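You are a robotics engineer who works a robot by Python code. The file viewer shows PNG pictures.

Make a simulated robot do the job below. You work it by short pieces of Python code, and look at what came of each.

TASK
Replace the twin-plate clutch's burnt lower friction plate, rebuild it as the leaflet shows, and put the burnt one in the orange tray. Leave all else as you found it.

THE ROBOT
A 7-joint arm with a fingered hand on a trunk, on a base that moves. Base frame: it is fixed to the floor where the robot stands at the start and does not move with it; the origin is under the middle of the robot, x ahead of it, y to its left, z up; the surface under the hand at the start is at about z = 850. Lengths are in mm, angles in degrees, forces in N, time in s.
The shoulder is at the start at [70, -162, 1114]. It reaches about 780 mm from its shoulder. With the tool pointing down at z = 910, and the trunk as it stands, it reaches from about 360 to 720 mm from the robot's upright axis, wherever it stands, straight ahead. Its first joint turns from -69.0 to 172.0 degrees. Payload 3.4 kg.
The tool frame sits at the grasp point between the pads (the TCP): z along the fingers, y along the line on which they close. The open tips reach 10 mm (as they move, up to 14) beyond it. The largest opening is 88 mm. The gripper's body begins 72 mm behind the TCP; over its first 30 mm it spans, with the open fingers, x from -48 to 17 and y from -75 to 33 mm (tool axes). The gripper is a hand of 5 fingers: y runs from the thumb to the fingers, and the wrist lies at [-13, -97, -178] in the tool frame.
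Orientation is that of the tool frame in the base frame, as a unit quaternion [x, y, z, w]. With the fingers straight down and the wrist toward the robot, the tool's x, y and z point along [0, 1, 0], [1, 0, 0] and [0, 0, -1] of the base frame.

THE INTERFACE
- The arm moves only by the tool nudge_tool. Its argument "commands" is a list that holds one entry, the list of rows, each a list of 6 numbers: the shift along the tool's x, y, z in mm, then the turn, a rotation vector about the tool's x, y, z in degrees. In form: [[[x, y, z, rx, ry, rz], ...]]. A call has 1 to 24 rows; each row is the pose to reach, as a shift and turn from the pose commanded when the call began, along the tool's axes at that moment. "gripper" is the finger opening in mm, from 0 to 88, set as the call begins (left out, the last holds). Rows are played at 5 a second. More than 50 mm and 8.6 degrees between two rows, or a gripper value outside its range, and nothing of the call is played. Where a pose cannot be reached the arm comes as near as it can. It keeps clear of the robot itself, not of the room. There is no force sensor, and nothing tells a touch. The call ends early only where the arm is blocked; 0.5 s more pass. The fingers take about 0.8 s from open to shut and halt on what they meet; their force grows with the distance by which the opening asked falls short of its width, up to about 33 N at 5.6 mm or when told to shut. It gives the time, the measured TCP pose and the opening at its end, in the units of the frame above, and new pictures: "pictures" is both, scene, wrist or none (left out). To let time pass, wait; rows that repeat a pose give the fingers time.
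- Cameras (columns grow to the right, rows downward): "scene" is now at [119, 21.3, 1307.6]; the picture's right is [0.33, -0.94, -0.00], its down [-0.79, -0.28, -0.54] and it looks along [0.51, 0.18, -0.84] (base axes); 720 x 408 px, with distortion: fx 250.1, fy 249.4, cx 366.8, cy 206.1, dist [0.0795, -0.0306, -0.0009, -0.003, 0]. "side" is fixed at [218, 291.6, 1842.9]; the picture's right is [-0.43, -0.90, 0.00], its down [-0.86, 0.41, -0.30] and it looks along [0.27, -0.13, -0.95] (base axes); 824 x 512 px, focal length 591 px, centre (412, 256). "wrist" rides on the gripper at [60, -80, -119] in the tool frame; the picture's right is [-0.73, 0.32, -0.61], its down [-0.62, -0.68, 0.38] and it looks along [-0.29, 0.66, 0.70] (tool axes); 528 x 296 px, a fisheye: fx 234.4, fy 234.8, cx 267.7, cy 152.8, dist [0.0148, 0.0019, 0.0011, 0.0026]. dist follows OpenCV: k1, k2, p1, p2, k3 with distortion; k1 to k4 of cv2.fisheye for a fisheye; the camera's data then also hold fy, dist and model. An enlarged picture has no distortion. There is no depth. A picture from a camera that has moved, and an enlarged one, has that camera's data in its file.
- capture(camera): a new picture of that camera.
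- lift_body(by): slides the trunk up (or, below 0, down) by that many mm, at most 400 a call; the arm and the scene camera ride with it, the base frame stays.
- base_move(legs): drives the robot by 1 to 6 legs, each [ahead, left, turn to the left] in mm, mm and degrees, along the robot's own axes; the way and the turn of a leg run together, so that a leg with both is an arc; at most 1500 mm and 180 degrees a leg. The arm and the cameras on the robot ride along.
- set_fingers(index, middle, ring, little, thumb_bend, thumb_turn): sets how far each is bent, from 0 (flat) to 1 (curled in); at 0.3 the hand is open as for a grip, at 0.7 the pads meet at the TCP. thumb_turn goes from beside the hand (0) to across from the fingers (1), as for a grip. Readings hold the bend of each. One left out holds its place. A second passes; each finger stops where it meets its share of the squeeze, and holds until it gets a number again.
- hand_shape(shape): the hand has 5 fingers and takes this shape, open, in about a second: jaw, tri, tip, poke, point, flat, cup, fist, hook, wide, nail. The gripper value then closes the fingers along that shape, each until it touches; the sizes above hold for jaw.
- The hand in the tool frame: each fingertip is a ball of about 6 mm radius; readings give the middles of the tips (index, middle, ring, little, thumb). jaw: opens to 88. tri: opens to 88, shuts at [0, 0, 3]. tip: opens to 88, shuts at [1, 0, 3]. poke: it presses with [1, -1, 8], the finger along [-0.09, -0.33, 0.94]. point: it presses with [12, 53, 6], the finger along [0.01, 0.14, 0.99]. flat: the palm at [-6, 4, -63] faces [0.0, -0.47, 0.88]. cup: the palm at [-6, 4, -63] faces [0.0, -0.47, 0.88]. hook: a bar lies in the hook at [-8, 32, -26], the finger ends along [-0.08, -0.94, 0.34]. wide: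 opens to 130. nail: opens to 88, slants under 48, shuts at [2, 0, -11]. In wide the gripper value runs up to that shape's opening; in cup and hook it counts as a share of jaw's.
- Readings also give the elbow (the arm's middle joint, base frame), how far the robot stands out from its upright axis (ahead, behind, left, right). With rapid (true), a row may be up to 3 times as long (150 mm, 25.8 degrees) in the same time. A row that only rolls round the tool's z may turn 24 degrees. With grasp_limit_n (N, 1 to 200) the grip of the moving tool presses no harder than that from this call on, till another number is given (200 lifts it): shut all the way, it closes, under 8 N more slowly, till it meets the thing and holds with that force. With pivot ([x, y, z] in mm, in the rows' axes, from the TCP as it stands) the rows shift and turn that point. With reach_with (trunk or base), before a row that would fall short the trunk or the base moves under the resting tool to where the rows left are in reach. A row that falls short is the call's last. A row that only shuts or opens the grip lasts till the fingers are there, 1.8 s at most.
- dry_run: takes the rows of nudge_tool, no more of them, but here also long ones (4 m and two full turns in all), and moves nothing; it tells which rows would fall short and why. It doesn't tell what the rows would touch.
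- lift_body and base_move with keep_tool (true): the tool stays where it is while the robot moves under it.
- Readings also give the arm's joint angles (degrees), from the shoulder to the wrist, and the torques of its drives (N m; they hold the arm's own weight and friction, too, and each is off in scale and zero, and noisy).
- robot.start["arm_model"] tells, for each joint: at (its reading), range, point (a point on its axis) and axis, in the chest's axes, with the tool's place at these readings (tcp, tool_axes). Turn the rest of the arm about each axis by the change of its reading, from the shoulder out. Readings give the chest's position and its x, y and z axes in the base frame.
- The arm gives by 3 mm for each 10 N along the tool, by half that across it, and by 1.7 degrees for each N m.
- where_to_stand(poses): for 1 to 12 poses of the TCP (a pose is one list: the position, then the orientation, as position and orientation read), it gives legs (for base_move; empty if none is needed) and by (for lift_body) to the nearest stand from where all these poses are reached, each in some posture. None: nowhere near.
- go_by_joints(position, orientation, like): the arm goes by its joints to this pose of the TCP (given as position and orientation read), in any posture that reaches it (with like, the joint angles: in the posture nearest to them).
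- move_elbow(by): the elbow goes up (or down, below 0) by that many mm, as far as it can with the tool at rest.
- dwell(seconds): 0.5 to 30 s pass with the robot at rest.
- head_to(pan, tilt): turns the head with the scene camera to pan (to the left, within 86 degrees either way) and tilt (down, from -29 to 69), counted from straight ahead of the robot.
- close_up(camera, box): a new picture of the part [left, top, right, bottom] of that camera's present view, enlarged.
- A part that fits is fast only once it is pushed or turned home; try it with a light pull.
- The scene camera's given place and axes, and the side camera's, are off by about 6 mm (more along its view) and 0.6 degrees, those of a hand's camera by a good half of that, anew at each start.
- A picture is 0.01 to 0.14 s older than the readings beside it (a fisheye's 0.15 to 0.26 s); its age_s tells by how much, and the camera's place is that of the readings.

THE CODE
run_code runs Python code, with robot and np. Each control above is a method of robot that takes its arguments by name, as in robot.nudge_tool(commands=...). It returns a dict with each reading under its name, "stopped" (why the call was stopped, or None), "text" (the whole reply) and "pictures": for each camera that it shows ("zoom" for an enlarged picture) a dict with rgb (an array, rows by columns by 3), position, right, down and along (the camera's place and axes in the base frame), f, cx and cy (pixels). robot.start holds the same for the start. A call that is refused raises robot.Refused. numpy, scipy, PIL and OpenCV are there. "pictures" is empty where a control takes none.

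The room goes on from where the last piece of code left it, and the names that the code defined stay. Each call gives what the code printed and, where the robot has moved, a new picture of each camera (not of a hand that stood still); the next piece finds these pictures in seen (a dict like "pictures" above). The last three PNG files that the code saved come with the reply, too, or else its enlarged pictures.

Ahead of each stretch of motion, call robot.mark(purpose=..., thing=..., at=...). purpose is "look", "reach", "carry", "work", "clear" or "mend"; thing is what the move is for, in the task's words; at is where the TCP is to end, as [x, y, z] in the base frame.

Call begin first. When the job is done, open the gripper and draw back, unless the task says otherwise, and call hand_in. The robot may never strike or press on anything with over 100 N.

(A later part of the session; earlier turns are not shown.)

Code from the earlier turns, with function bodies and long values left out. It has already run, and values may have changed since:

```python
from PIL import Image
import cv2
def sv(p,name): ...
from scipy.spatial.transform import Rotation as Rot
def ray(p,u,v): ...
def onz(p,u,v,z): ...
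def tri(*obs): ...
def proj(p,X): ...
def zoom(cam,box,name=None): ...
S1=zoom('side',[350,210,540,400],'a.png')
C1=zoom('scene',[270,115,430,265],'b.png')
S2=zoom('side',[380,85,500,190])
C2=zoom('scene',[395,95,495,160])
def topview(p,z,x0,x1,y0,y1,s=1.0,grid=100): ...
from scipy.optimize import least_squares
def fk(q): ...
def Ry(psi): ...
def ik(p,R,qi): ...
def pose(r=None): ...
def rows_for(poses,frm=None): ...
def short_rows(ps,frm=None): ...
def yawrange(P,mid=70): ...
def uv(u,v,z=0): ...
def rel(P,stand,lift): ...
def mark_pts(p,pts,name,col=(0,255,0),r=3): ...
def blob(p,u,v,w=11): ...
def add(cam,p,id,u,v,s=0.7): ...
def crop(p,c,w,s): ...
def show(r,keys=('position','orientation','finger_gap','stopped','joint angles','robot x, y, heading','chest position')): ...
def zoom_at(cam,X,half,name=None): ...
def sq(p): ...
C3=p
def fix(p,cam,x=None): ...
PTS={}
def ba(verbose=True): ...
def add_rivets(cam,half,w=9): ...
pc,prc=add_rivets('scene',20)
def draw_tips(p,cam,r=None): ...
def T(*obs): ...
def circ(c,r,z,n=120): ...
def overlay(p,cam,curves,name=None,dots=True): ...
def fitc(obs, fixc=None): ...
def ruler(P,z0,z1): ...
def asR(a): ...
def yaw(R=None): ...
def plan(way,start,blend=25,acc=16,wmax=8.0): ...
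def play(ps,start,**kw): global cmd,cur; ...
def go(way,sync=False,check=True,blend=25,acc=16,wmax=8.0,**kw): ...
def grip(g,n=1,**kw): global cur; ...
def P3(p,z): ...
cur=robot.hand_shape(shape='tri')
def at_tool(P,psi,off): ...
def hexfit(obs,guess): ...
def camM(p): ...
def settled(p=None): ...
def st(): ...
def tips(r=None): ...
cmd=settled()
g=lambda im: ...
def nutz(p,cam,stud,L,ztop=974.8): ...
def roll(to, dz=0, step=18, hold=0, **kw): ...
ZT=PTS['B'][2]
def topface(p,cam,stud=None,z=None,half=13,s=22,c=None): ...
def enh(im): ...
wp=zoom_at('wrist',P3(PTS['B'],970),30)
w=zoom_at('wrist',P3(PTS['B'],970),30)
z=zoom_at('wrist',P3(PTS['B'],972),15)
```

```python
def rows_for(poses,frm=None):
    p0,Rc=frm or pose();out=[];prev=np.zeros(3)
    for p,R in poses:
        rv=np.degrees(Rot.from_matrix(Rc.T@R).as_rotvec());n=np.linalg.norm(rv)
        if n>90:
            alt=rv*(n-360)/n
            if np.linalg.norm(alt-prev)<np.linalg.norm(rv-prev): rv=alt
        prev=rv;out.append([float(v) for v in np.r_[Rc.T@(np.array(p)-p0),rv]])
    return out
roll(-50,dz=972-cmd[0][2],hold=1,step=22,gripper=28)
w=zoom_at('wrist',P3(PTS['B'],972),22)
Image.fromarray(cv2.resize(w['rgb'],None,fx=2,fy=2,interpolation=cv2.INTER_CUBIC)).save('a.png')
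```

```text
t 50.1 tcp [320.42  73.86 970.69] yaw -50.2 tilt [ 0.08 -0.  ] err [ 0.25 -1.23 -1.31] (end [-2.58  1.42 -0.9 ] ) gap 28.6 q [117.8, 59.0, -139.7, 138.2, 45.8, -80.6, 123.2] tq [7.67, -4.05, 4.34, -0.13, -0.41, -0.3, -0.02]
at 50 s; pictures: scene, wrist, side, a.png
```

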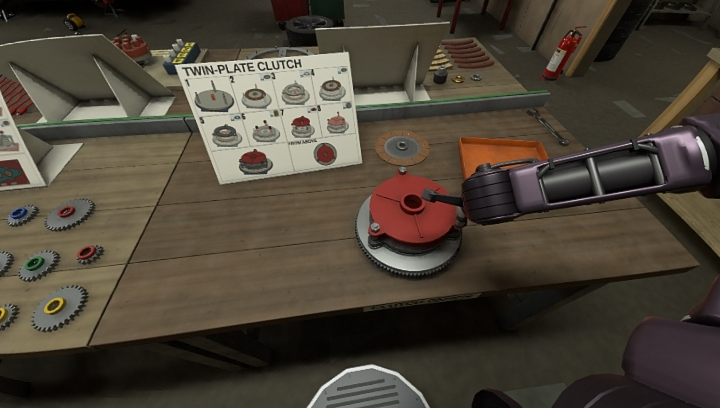

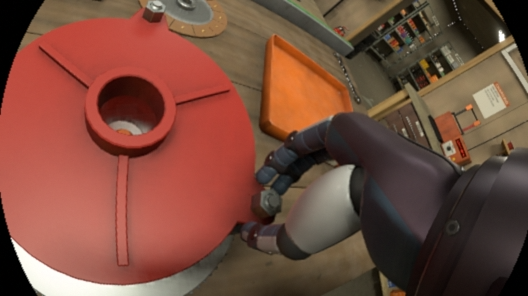

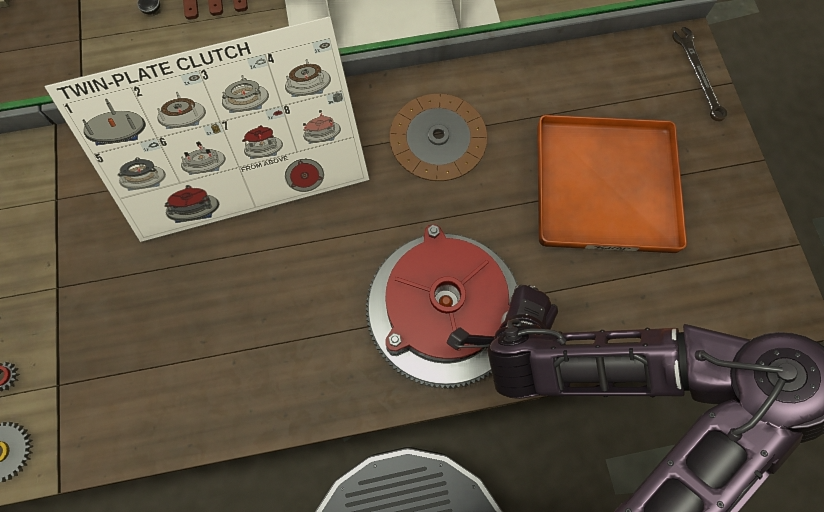

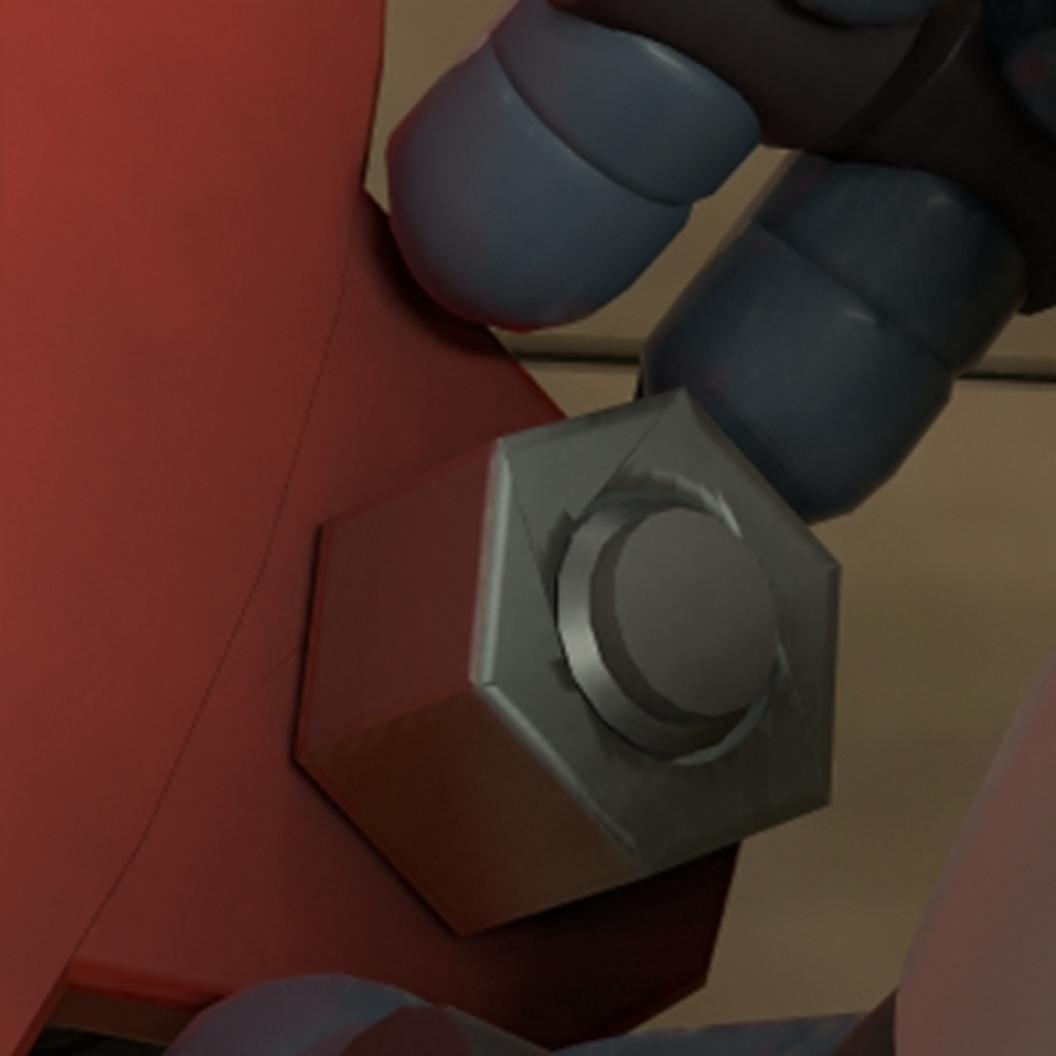

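```python
print(nutz(w,'wrist',(694/2,610/2),[(a/2,b/2) for a,b in [(497,440),(684,388),(839,565),(830,803),(644,873),(476,684)]],ZT))
def nutlook(k,z=None,name='a.png'):
    w=zoom_at('wrist',P3(PTS[k],z or 973),22)
    Image.fromarray(cv2.resize(g(w['rgb']),None,fx=2,fy=2,interpolation=cv2.INTER_CUBIC)).save(name);return w
def half(L): return [(a/2,b/2) for a,b in L]
grip(0,2,grasp_limit_n=8)
roll(134,dz=1.0,step=16);print(cur['fingertips'])
w1=nutlook('B',name='b.png')
```

```text
{'c': array([319.54,  71.66]), 'z': np.float64(974.9), 'flat': np.float64(57.4), 'R': np.float64(9.8), 'err': np.float64(0.16)}
t 51.9 tcp [320.96  75.22 971.12] yaw -50.4 tilt [ 0.02 -0.25] err [ 0.78  0.14 -0.88] (end [ 0.02 -0.28 -1.  ] ) gap 17.0 q [117.7, 58.7, -139.5, 138.1, 46.0, -81.0, 123.3] tq [7.19, -4.54, 4.12, 0.86, 0.06, 0.16, -0.02]
tips [[6.8, 16.0, 4.7], [-8.5, 15.1, 4.0], [-20.7, -5.8, -52.1], [-29.9, -7.0, -57.0], [-0.1, -11.8, 2.8]]
t 54.9 tcp [322.25  78.68 974.05] yaw 133.6 tilt [0.27 0.19] err [2.07 3.59 1.05] (end [ 1.42  3.12 -1.2 ] ) gap 9.1 q [113.2, 48.4, -139.5, 89.5, 140.6, -80.4, -129.6] tq [9.86, -1.61, 2.48, -1.92, -0.56, -1.2, 0.14]
[[7.5, 10.7, 3.0], [-8.0, 6.1, 1.9], [-20.4, -3.6, -55.9], [-31.3, -4.2, -58.5], [-4.8, -7.4, 1.2]]
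at 55 s; pictures: scene, wrist, side, b.png
```

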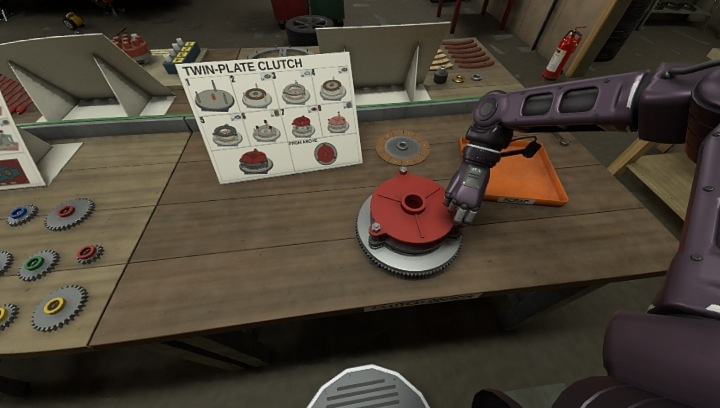

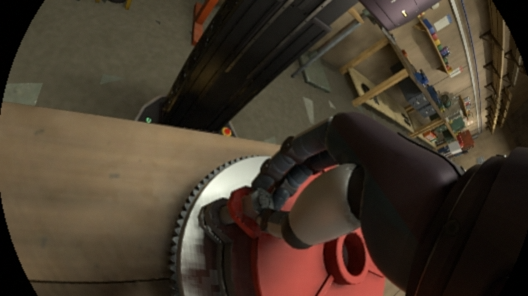

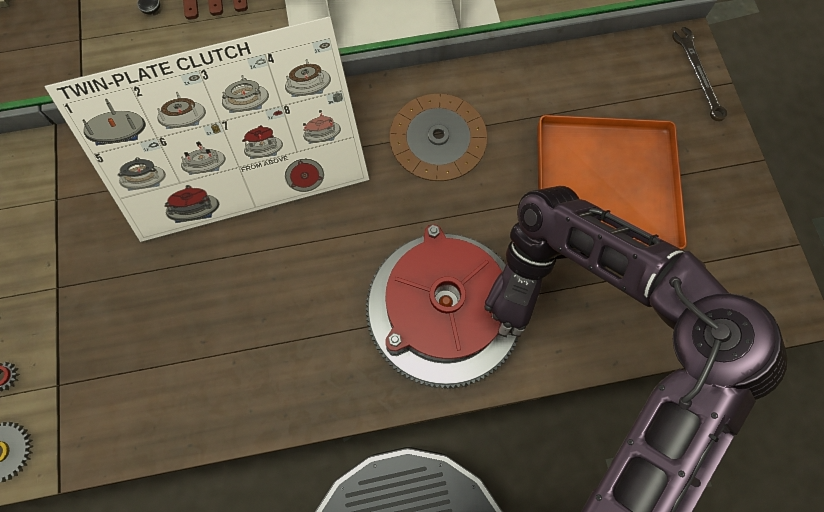

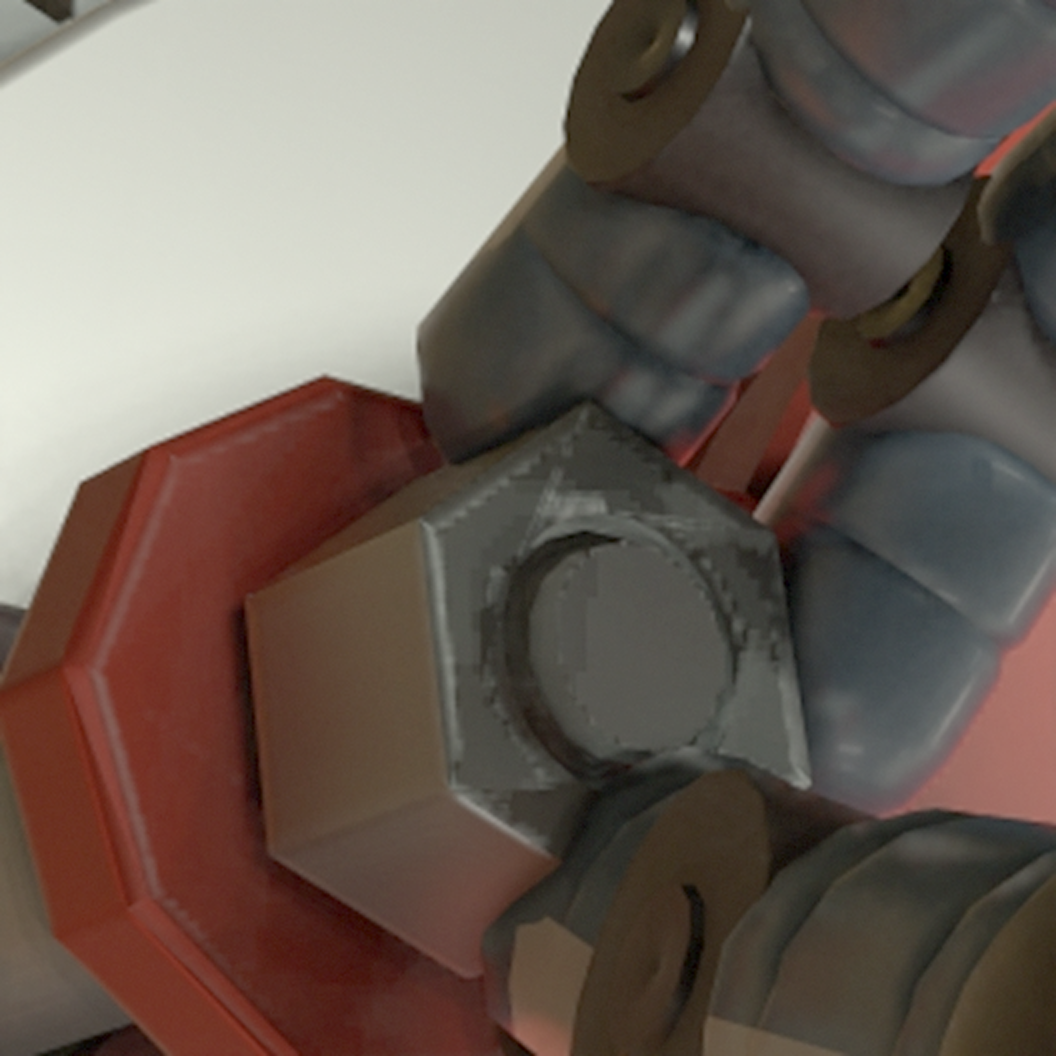

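```python
print(nutz(w1,'wrist',(630/2,645/2),half([(421,520),(587,401),(775,535),(809,786),(452,792)]),ZT))
print(cur['text'])
```

```text
{'c': array([321.03,  75.74]), 'z': np.float64(975.92), 'flat': np.float64(16.8), 'R': np.float64(9.85), 'err': np.float64(0.39)}
time: 54.9
position: [321.6, 78.2, 971.8]
orientation: [-0.372, 0.928, 0.001, 0.004]
finger_gap: 9.1
shape: tri
bend: [0.66, 0.71, 1.0, 1.0, 0.66, 1.0]
fingertips: [[7.5, 10.7, 3.0], [-8.0, 6.1, 1.9], [-20.4, -3.6, -55.9], [-31.3, -4.2, -58.5], [-4.8, -7.4, 1.2]]
joint angles: [113.2, 48.4, -139.5, 89.5, 140.6, -80.4, -129.6]
joint torques: [9.86, -1.61, 2.48, -1.92, -0.56, -1.2, 0.14]
elbow: [165.5, -20.8, 1276.5]
joints allow a turn about the tool's z of: [200.0, -10.0]
trunk travel left (down, up): [-694.0, 246.0]
robot x, y, heading: [-12.8, 419.2, -13.5]
stands out: [548.0, 261.0, 261.0, 456.0]
chest position: [-12.7, 414.9, 1209.7]
chest axes: [[0.9715, -0.2372, -0.0012], [0.2372, 0.9715, 0.0002], [0.0012, -0.0005, 1.0]]
head pan, tilt: [-7.9, 52.1]
at 55 s; pictures: none, as the robot has not moved
```

```python
def stq():
    p,R=settled();return 'yaw %.0f err %s gap %.1f tips %s'%(yaw(R),p-cmd[0],cur['finger_gap'],[cur['fingertips'][i] for i in (0,1,4)])
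def roll(to,z=None,step=18,hold=0,quiet=False,**kw):
    y0=yaw(cmd[1]);y0=y0+360 if y0<-140 else y0
    d=to-y0;dz=0 if z is None else z-cmd[0][2]
    n=max(2,int(np.ceil(abs(d)/step))+1)
    w=np.r_[0.5,np.ones(n-2),0.5];s=np.r_[np.zeros(hold),np.cumsum(w)/w.sum()]
    ps=[(cmd[0]+[0,0,dz*a],Ry(y0+d*a)) for a in s]
    sh,t=short_rows(ps,cmd)
    if sh: print('DRY',t);raise RuntimeError('unreachable')
    ok=play(ps,cmd,**kw)
    if not quiet: print(cur['time'],stq())
    if not ok: raise RuntimeError('stopped')
def sheet(ims,name='a.png',cols=4,s=0.75):
    ims=[cv2.resize(i,None,fx=s,fy=s,interpolation=cv2.INTER_AREA) for i in ims]
    while len(ims)%cols: ims.append(np.zeros_like(ims[0]))
    Image.fromarray(np.vstack([np.hstack(ims[i:i+cols]) for i in range(0,len(ims),cols)])).save(name)
def handview(half=26):
    return zoom('wrist',[264-half,205-half,264+half,205+half])
def cycle(ztop,lo=-47,hi=133,G=9.5,rise=0.75):
    roll(lo,z=ztop-2,hold=1,step=22,gripper=26,quiet=True)
    a=handview()
    roll(hi,z=ztop-2+rise,hold=2,step=13,gripper=G,grasp_limit_n=8)
    return a,handview()
ims=[];zt=976.0
for i in range(2):
    a,b=cycle(zt);zt+=0.75;ims+=[g(a['rgb']),g(b['rgb'])]
sheet(ims)
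```

```text
62.9 yaw 133 err [-1.36 -1.15 -1.45] gap 13.0 tips [[7.6, 9.0, 2.6], [-6.6, 11.3, 3.1], [1.2, -11.8, 2.1]]
70.8 yaw 133 err [-1.91 -1.17 -1.98] gap 14.3 tips [[6.6, 10.7, 1.9], [-7.5, 11.4, 2.5], [0.5, -13.2, 2.2]]
at 71 s; pictures: scene, wrist, side, a.png
```

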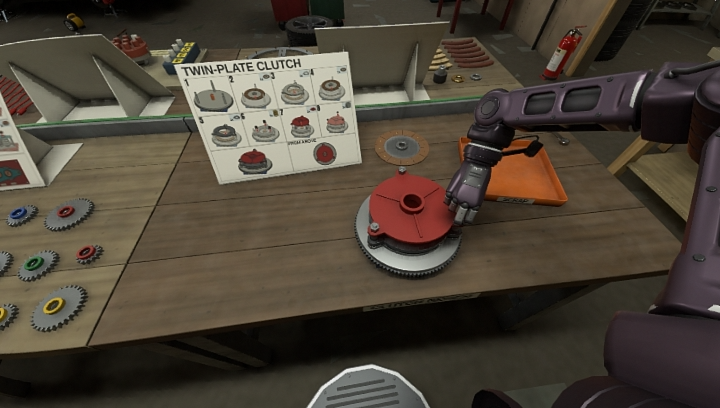

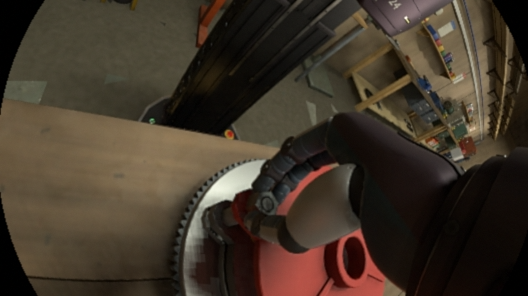

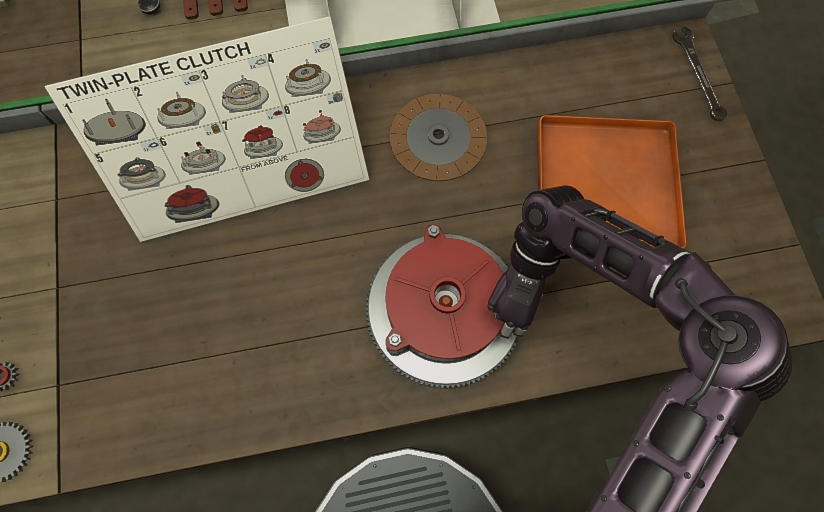

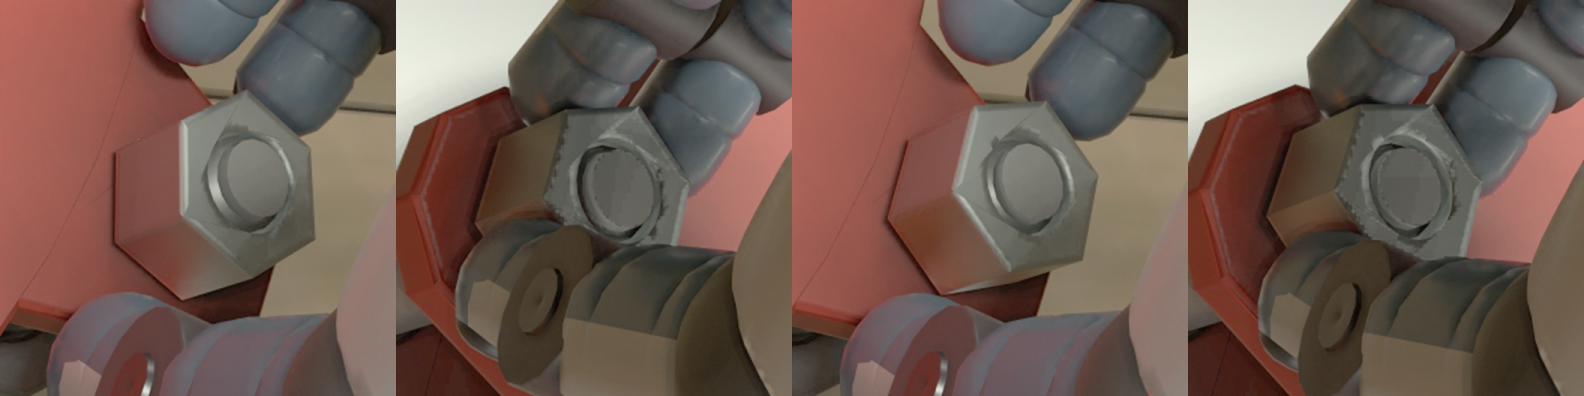

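```python
sc=lambda L,o=0,s=.75:[((a-o)/s,b/s) for a,b in L]
print(nutz(a,'wrist',sc([(1029,182)],792)[0],sc([(974,104),(1047,100),(1097,175),(1082,261),(1008,271),(953,194)],792),ZT))
ims=[];A_=[];zt=977.3
for i in range(2):
    a,b=cycle(zt,rise=1.0);zt+=0.75;ims+=[g(a['rgb']),g(b['rgb'])];A_.append(a)
sheet(ims)
```

```text
{'c': array([319.65,  72.11]), 'z': np.float64(976.52), 'flat': np.float64(51.5), 'R': np.float64(9.85), 'err': np.float64(0.32)}
78.7 yaw 133 err [-0.39 -0.74 -1.52] gap 11.5 tips [[7.7, 9.6, 2.6], [-8.0, 10.6, 3.2], [0.7, -12.7, 2.2]]
86.7 yaw 133 err [ 0.77 -1.1  -0.74] gap 12.5 tips [[7.0, 11.0, 2.7], [-6.9, 12.3, 3.2], [1.4, -12.2, 2.6]]
at 87 s; pictures: scene, wrist, side, a.png
```

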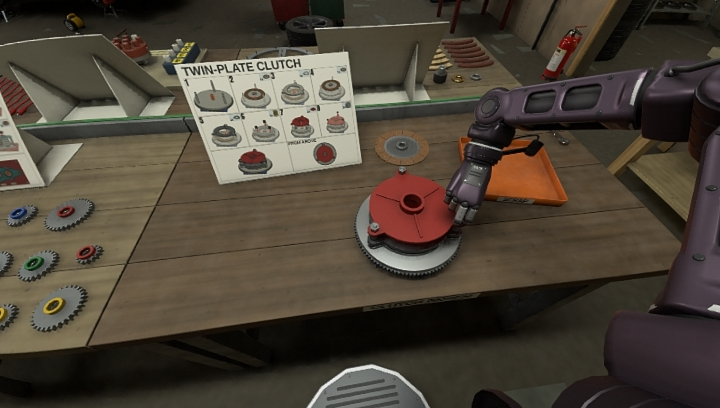

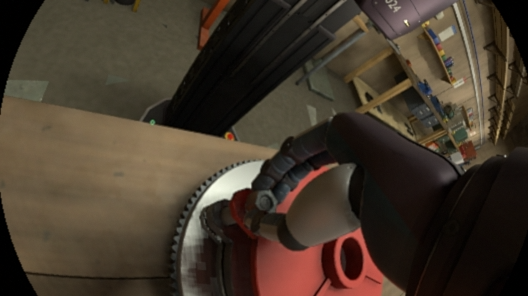

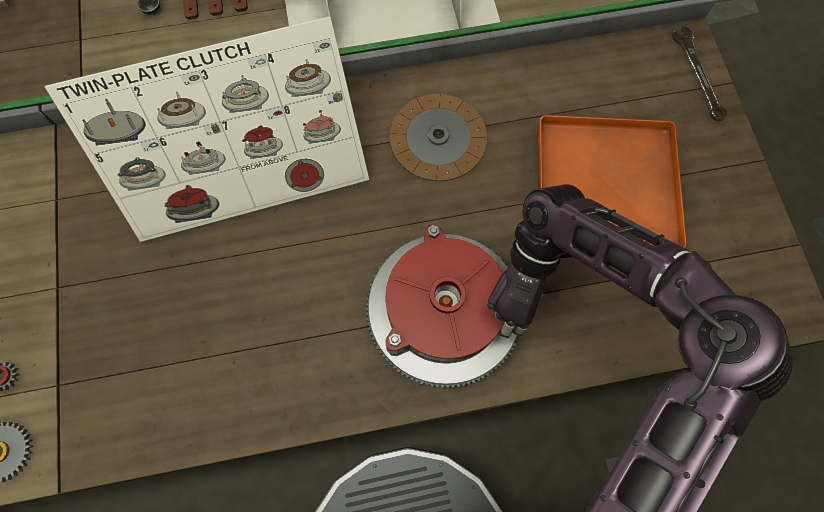

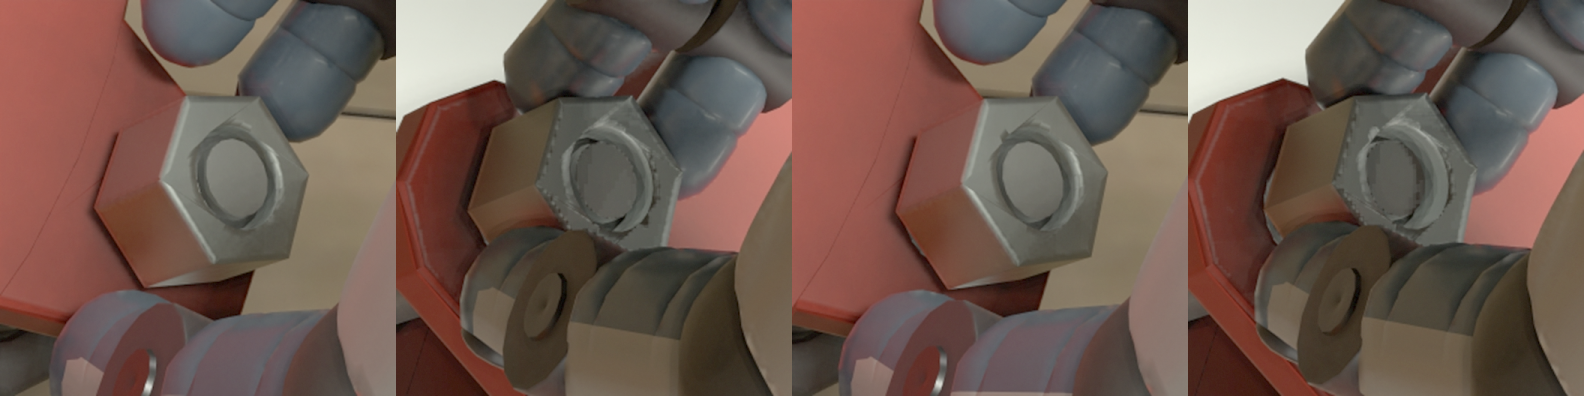

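```python
print(nutz(A_[1],'wrist',sc([(1032,179)],792)[0],sc([(983,97),(1058,98),(1107,173),(1090,258),(1013,265),(961,183)],792),ZT))
ims=[];A_=[]
for i in range(4):
    a,b=cycle(zt,rise=1.0);zt+=0.75;ims+=[g(a['rgb']),g(b['rgb'])];A_.append(a)
sheet(ims);print(zt)
```

```text
{'c': array([319.04,  72.7 ]), 'z': np.float64(977.45), 'flat': np.float64(49.2), 'R': np.float64(9.87), 'err': np.float64(0.24)}
94.5 yaw 133 err [ 0.83 -0.1  -0.97] gap 12.1 tips [[6.4, 12.6, 3.6], [-8.1, 10.9, 3.1], [1.1, -11.7, 2.7]]
102.8 yaw 133 err [-1.    0.04 -0.08] gap 11.2 tips [[6.9, 10.8, 3.0], [-6.6, 10.5, 3.2], [1.2, -12.1, 2.6]]
110.7 yaw 133 err [ 0.34 -0.69 -0.82] gap 10.3 tips [[6.5, 11.0, 3.2], [-6.2, 10.7, 3.7], [1.0, -11.9, 2.4]]
118.6 yaw 133 err [ 0.36 -0.8  -1.61] gap 13.6 tips [[7.6, 10.4, 2.6], [-6.5, 11.0, 4.1], [2.0, -12.3, 2.4]]
981.8
at 119 s; pictures: scene, wrist, side, a.png
```

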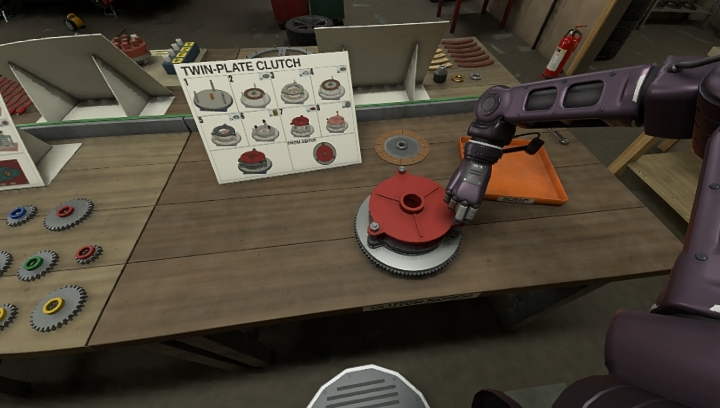

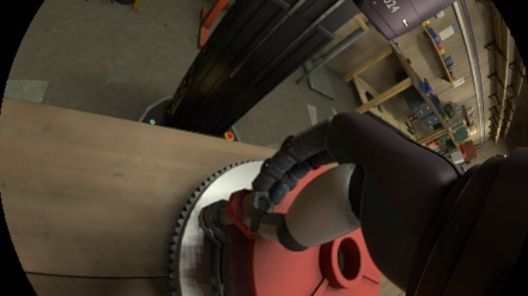

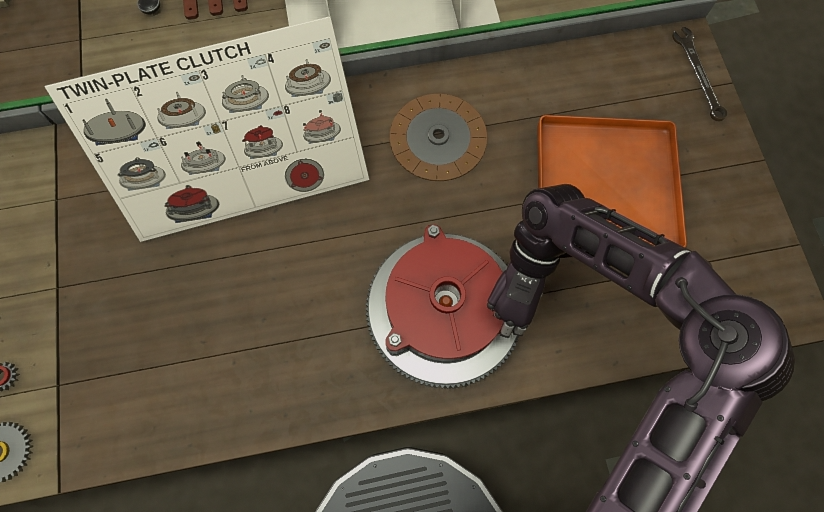

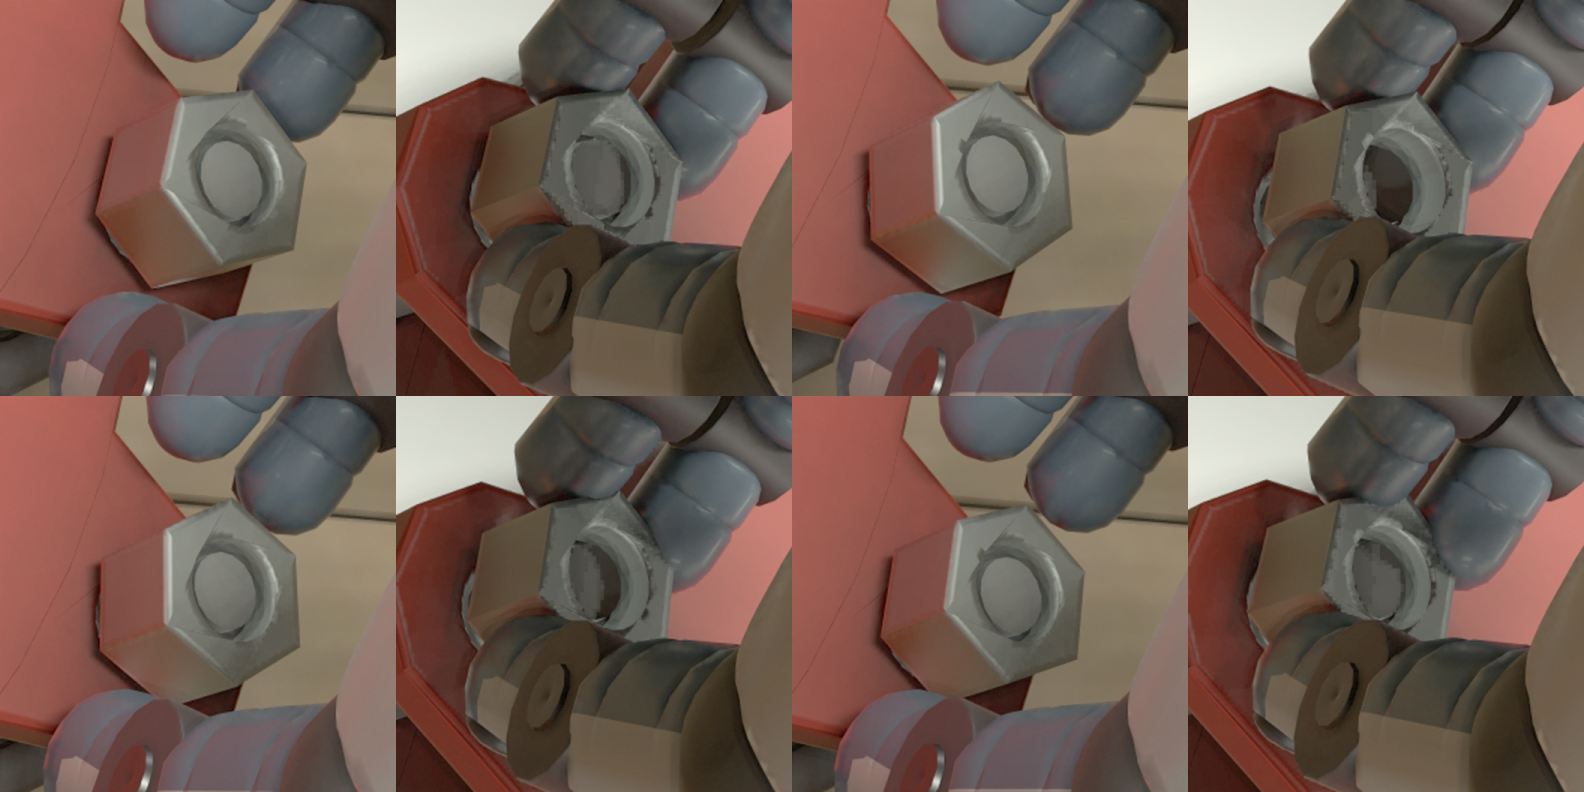

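```python
for a,o,oy,s_,L in [(A_[0],0,0,(228,175),[(179,97),(252,90),(305,163),(294,248),(219,262),(161,187)]),(A_[3],792,396,(1008,591),[(957,520),(1028,504),(1084,573),(1078,659),(1005,680),(946,612)])]:
    f=lambda L:[((x-o)/.75,(y-oy)/.75) for x,y in L]
    print(nutz(a,'wrist',f([s_])[0],f(L),ZT))
robot.mark(purpose='carry',thing='near right cover nut',at=P3(PTS['B'],998).tolist())
go([(cmd[0]+[0,0,17],cmd[1],5)]);print(cur['fingertips'])
w=handview(34);Image.fromarray(g(w['rgb'])).save('a.png');c=zoom_at('scene',P3(PTS['B'],985),22,'b.png')
```

```text
{'c': array([319.77,  71.15]), 'z': np.float64(978.04), 'flat': np.float64(54.0), 'R': np.float64(9.91), 'err': np.float64(0.27)}
{'c': array([317.59,  73.28]), 'z': np.float64(975.24), 'flat': np.float64(17.9), 'R': np.float64(9.57), 'err': np.float64(5.37)}
t 120.7 tcp [319.7   74.17 998.14] yaw 132.8 tilt [ 0.05 -0.13] err [-0.48 -0.92  1.09] (end [ 0.62 -0.78 -0.95] ) gap 12.8 q [119.8, 46.2, -145.8, 90.2, 145.5, -80.6, -130.9] tq [11.2, -3.62, 4.69, -1.46, 0.46, -0.41, 0.07]
[[7.6, 10.4, 2.6], [-7.6, 13.4, 4.3], [-20.9, -4.0, -55.0], [-31.4, -4.8, -59.1], [-1.2, -12.4, 1.9]]
at 121 s; pictures: scene, wrist, side, a.png, b.png
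```

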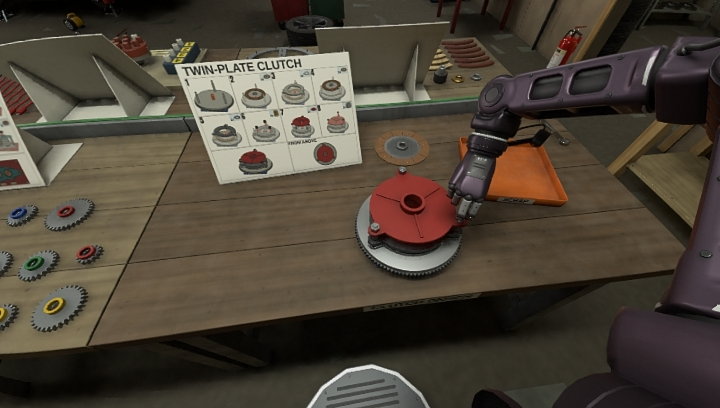

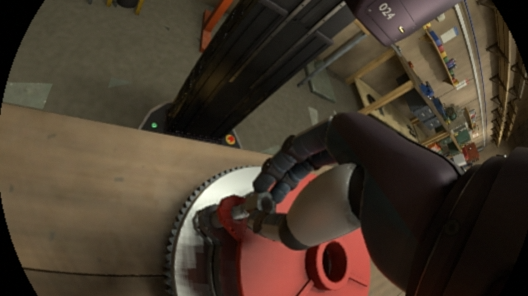

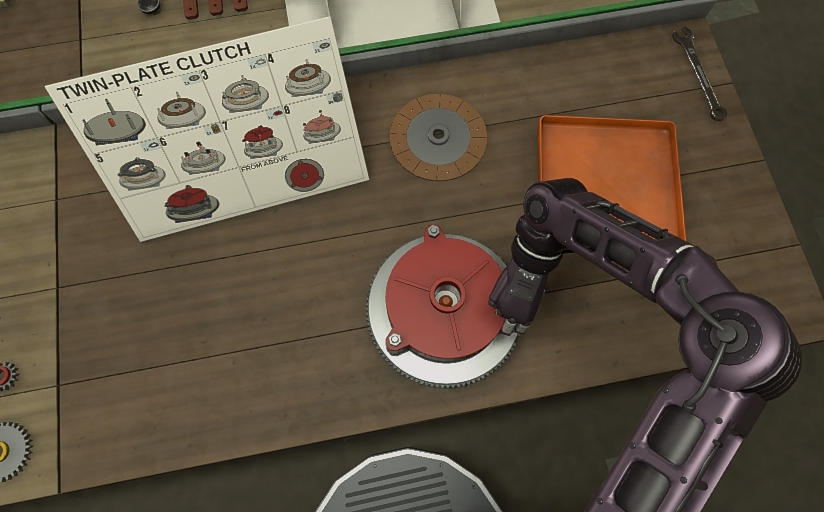

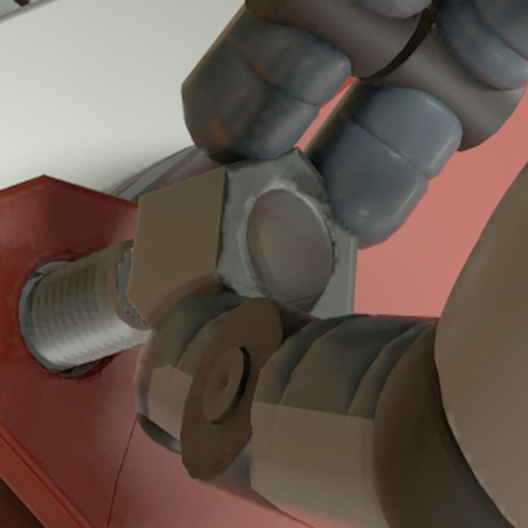

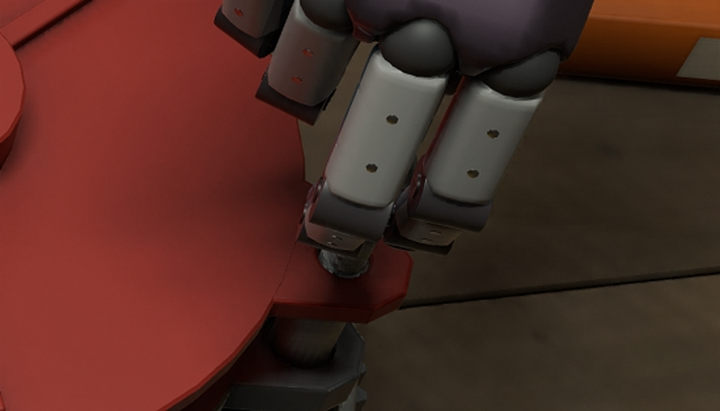

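```python
def zscan(pa,ca,pb,cb,box,zs,s=3):
    qa,qb=fix(pa,ca),fix(pb,cb);out=[]
    for z in zs:
        f=[]
        for q in(qa,qb):
            l=cv2.cvtColor(topview(q,z,*box,s,0),cv2.COLOR_RGB2GRAY).astype(np.float32)
            l=cv2.GaussianBlur(l,(0,0),1.5)-cv2.GaussianBlur(l,(0,0),8);f.append(l/np.linalg.norm(l))
        out.append((f[0]*f[1]).sum())
    i=int(np.argmax(out));return zs[i],round(float(out[i]),2)
zs=np.arange(844,860,.25)
print(zscan(S1,'side',C1,'scene',(340,375,-25,5),zs),zscan(S2,'side',C2,'scene',(635,665,-110,-85),zs),zscan(S2,'side',pc,'scene',(690,720,102,118),zs),zscan(S1,'side',C3,'scene',(410,440,290,320),zs))
print(np.mean([PTS[f'r{i}'] for i in range(12)],0))
def nutinhand(p,L,L2=()):
    # hex top corners L, bottom corners L2 -> centre in tool frame
    q=fix(p,'wrist');p0,R=settled(p)
    def res(x):
        out=[]
        for LL,dz in((L,0),(L2,12)):
          for u,v in LL:
            o,d=ray(q,u,v);o=R.T@(o-p0);d=R.T@d;w=(o+d*(x[2]+dz-o[2])/d[2])[:2]-x[:2]
            k=np.round((np.degrees(np.arctan2(w[1],w[0]))-x[3])/60);b=np.radians(x[3]+60*k);out+=list(w-9.8*np.array([np.cos(b),np.sin(b)]))
        return out
    s=min([least_squares(res,[0,0,0,a]) for a in(0,20,40)],key=lambda s:s.cost);return s.x,np.abs(s.fun).max()
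print(nutinhand(w,[(225,164),(299,147),(357,237),(216,275)],[(139,197),(128,301)]))
```

```text
(np.float64(849.25), 0.99) (np.float64(850.0), 0.86) (np.float64(851.5), 0.89) (np.float64(852.5), 0.99)
[699.88   7.95 855.49]
(array([-2.25,  0.51,  1.14, 15.47]), np.float64(1.3027534412202817))
at 121 s; pictures: none, as the robot has not moved
```

```python
ZB_=850.5
NS=dict(B=uv(30,305),C=uv(30,258),A=uv(30,352))
robot.mark(purpose='carry',thing='near right cover nut',at=P3(NS['B'],863).tolist())
go([(P3((PTS['B']+NS['B'])/2,1003),100,35),(P3(NS['B'],975),60,35),(P3(NS['B'],880),35,35),(P3(NS['B'],863),35,6)],blend=40)
w=handview(34);Image.fromarray(g(w['rgb'])).save('a.png');c=zoom_at('scene',P3(NS['B'],860),16,'b.png')
```

```text
t 124.8 tcp [302.21 -44.81 863.94] yaw 35.1 tilt [0.04 0.23] err [-0.87 -0.41  0.94] (end [-2.38 -0.89 -0.8 ] ) gap 13.6 q [89.6, 80.2, -124.1, 90.4, 133.3, -32.9, -71.1] tq [6.39, -0.14, 4.68, -0.17, 0.23, -0.03, 0.01]
at 125 s; pictures: scene, wrist, side, a.png, b.png
```

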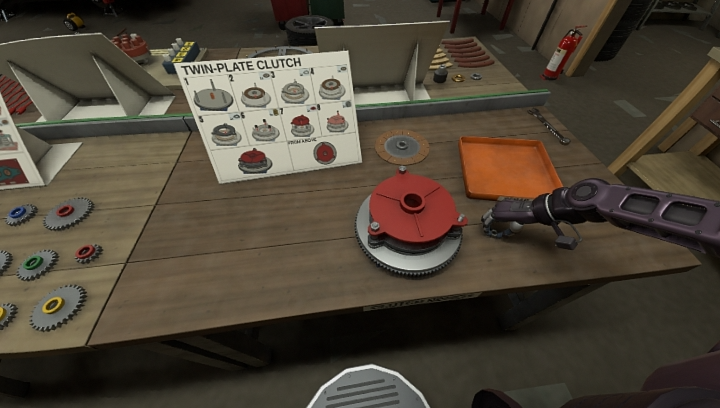

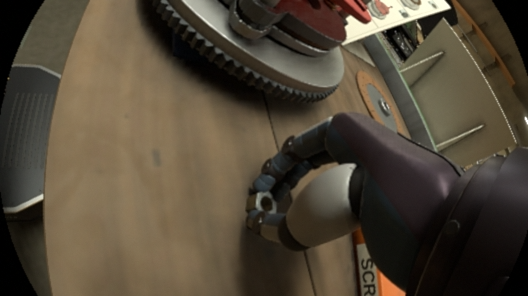

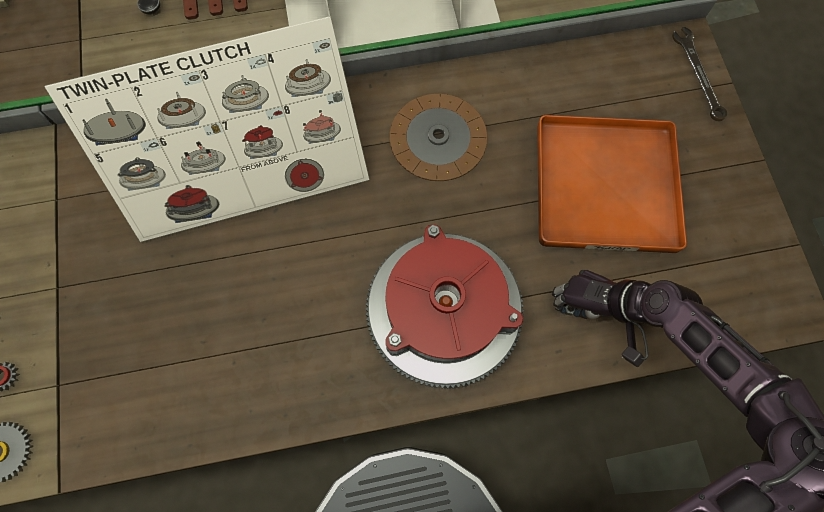

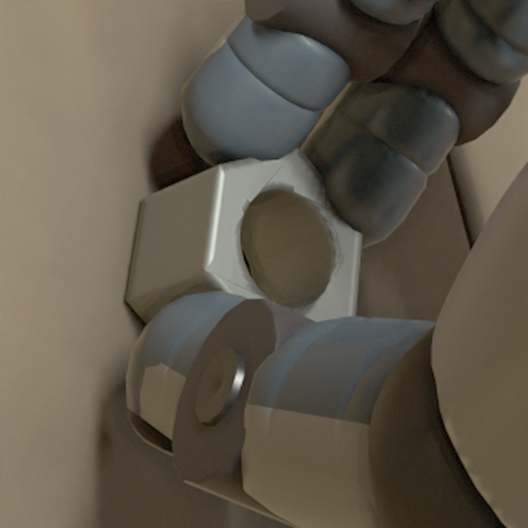

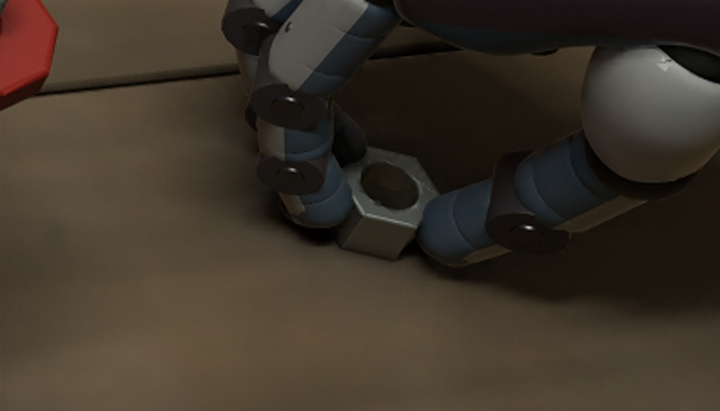

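```python
robot.mark(purpose='clear',thing='near right cover nut',at=P3(NS['B'],900).tolist())
grip(27,1)
robot.mark(purpose='reach',thing='far cover nut',at=P3(PTS['A'],972).tolist())
way=[(P3(NS['B'],900),35,20),(P3(NS['B']+[20,0,0],1015),0),(P3(PTS['A'],1015),-75),(P3(PTS['A'],990),-85,14)]
ps=plan(way,cmd,40)
for lo in(-85,):
    print(short_rows(ps[::3]+[(P3(PTS['A'],972),Ry(a)) for a in range(lo,111,20)],cmd))
go(way,blend=40)
w=zoom_at('wrist',P3(PTS['A'],975),26);c=zoom_at('scene',P3(NS['B'],860),12,'b.png');Image.fromarray(draw_tips(w,'wrist')).save('a.png')
```

```text
t 126.6 tcp [302.3  -45.   864.13] yaw 35.1 tilt [0.04 0.25] err [-0.78 -0.59  1.13] (end [-2.28 -1.09 -0.6 ] ) gap 26.6 q [89.7, 80.2, -124.1, 90.4, 133.3, -32.9, -71.1] tq [7.01, -0.89, 5.66, -0.56, 0.43, 0.04, -0.02]
tips [[7.0, 18.8, 3.3], [-6.9, 18.8, 3.0], [-21.1, -5.6, -47.2], [-29.7, -6.7, -52.1], [0.2, -20.6, 3.4]]
([], 'every row is in reach\nfingertips at the last pose, as now bent (base frame): [[487.0, 141.0, 968.0], [501.0, 142.0, 968.0], [517.0, 119.0, 1018.0], [526.0, 119.0, 1023.0], [497.0, 103.0, 968.0]]')
t 130.8 tcp [496.09 122.81 989.39] yaw -85.1 tilt [-0.27 -0.11] err [ 0.25 -0.17 -0.61] (end [ 0.15 -0.78 -0.9 ] ) gap 26.6 q [110.9, 17.2, -134.2, 84.3, 87.0, -80.8, 133.5] tq [13.46, -1.23, 3.8, -2.08, -0.32, -0.26, -0.02]
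at 131 s; pictures: scene, wrist, side, b.png, a.png
```

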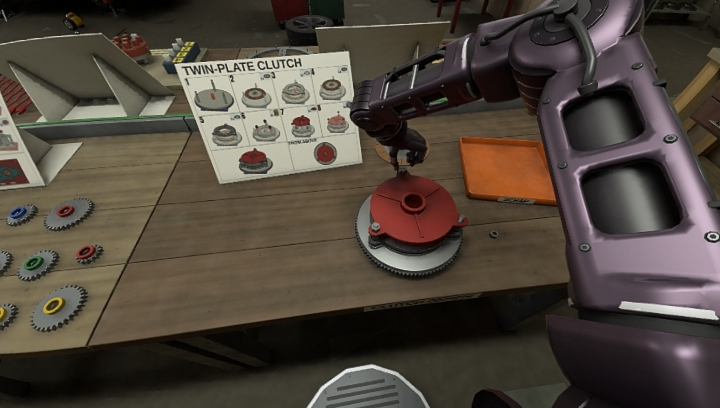

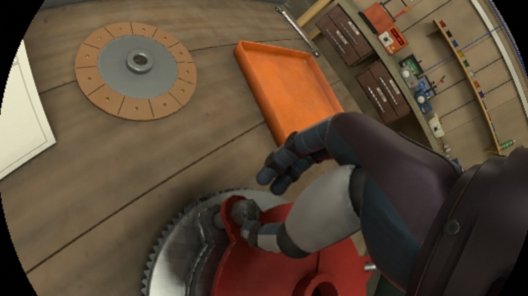

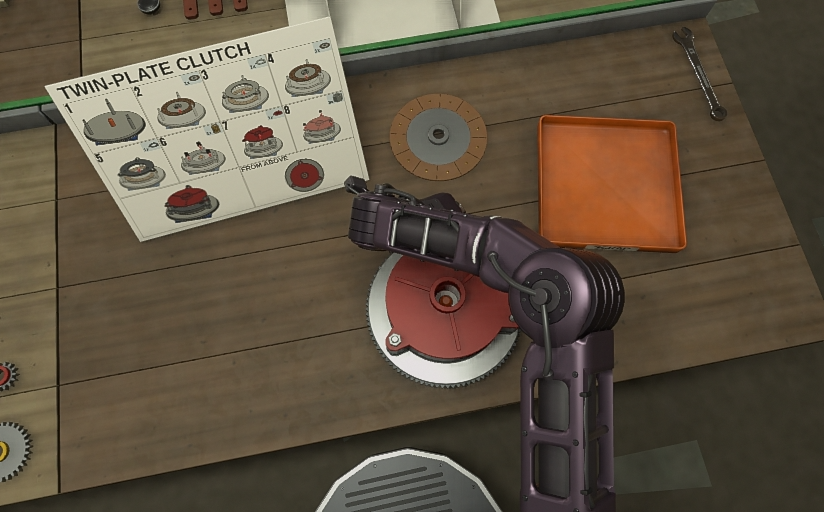

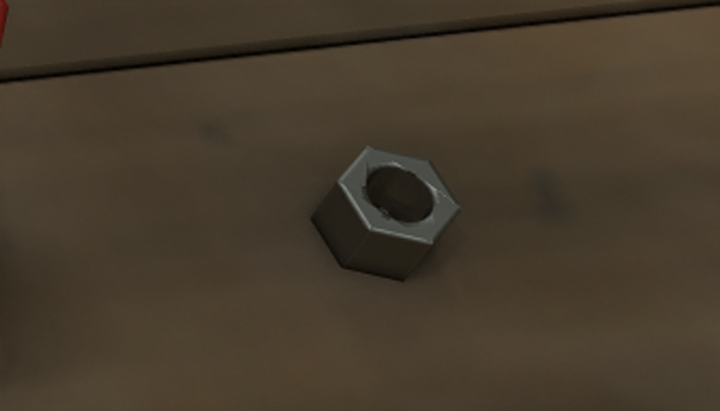

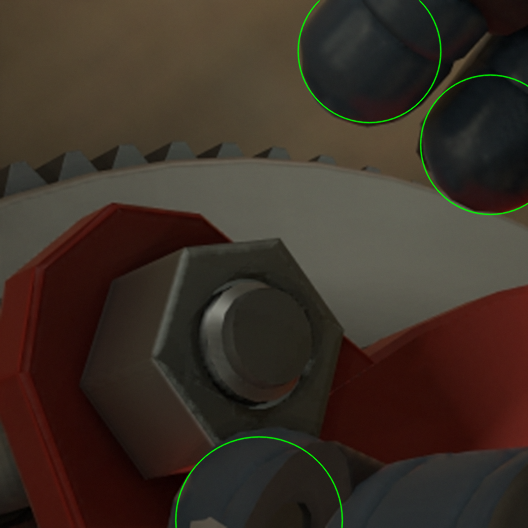

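```python
print(onz(fix(w,'wrist'),269,338,ZT),PTS['A']);add('wrist',w,'A',269,338,5)
go([(P3(PTS['A'],972),-85,8)])
robot.mark(purpose='work',thing='far cover nut',at=P3(PTS['A'],977).tolist())
ims=[];zt=974.0
a=handview();roll(95,z=zt-2+.7,hold=2,step=12,gripper=9,grasp_limit_n=8);b=handview();ims+=[g(a['rgb']),g(b['rgb'])];zt+=.6
a,b=cycle(zt,-85,95,rise=0.8);ims+=[g(a['rgb']),g(b['rgb'])];zt+=.62
sheet(ims)
```

```text
[496.41 126.05 976.71] [495.85 122.98 976.72]
t 132.2 tcp [494.31 121.93 971.1 ] yaw -84.9 tilt [-0.14 -0.  ] err [-1.54 -1.05 -0.9 ] (end [-2.65 -1.48 -2.2 ] ) gap 26.8 q [110.9, 15.3, -138.5, 84.3, 88.4, -76.6, 134.9] tq [13.97, -0.21, 3.3, -1.85, -0.23, -0.42, 0.0]
137.1 yaw 95 err [ 0.56 -0.26  0.35] gap 11.7 tips [[7.3, 11.0, 4.2], [-7.7, 9.7, 2.4], [0.1, -13.1, 1.7]]
145.2 yaw 95 err [-0.07  0.87  0.57] gap 11.9 tips [[7.0, 10.4, 3.4], [-8.3, 9.9, 3.2], [-0.8, -14.1, 1.8]]
at 145 s; pictures: scene, wrist, side, a.png
```

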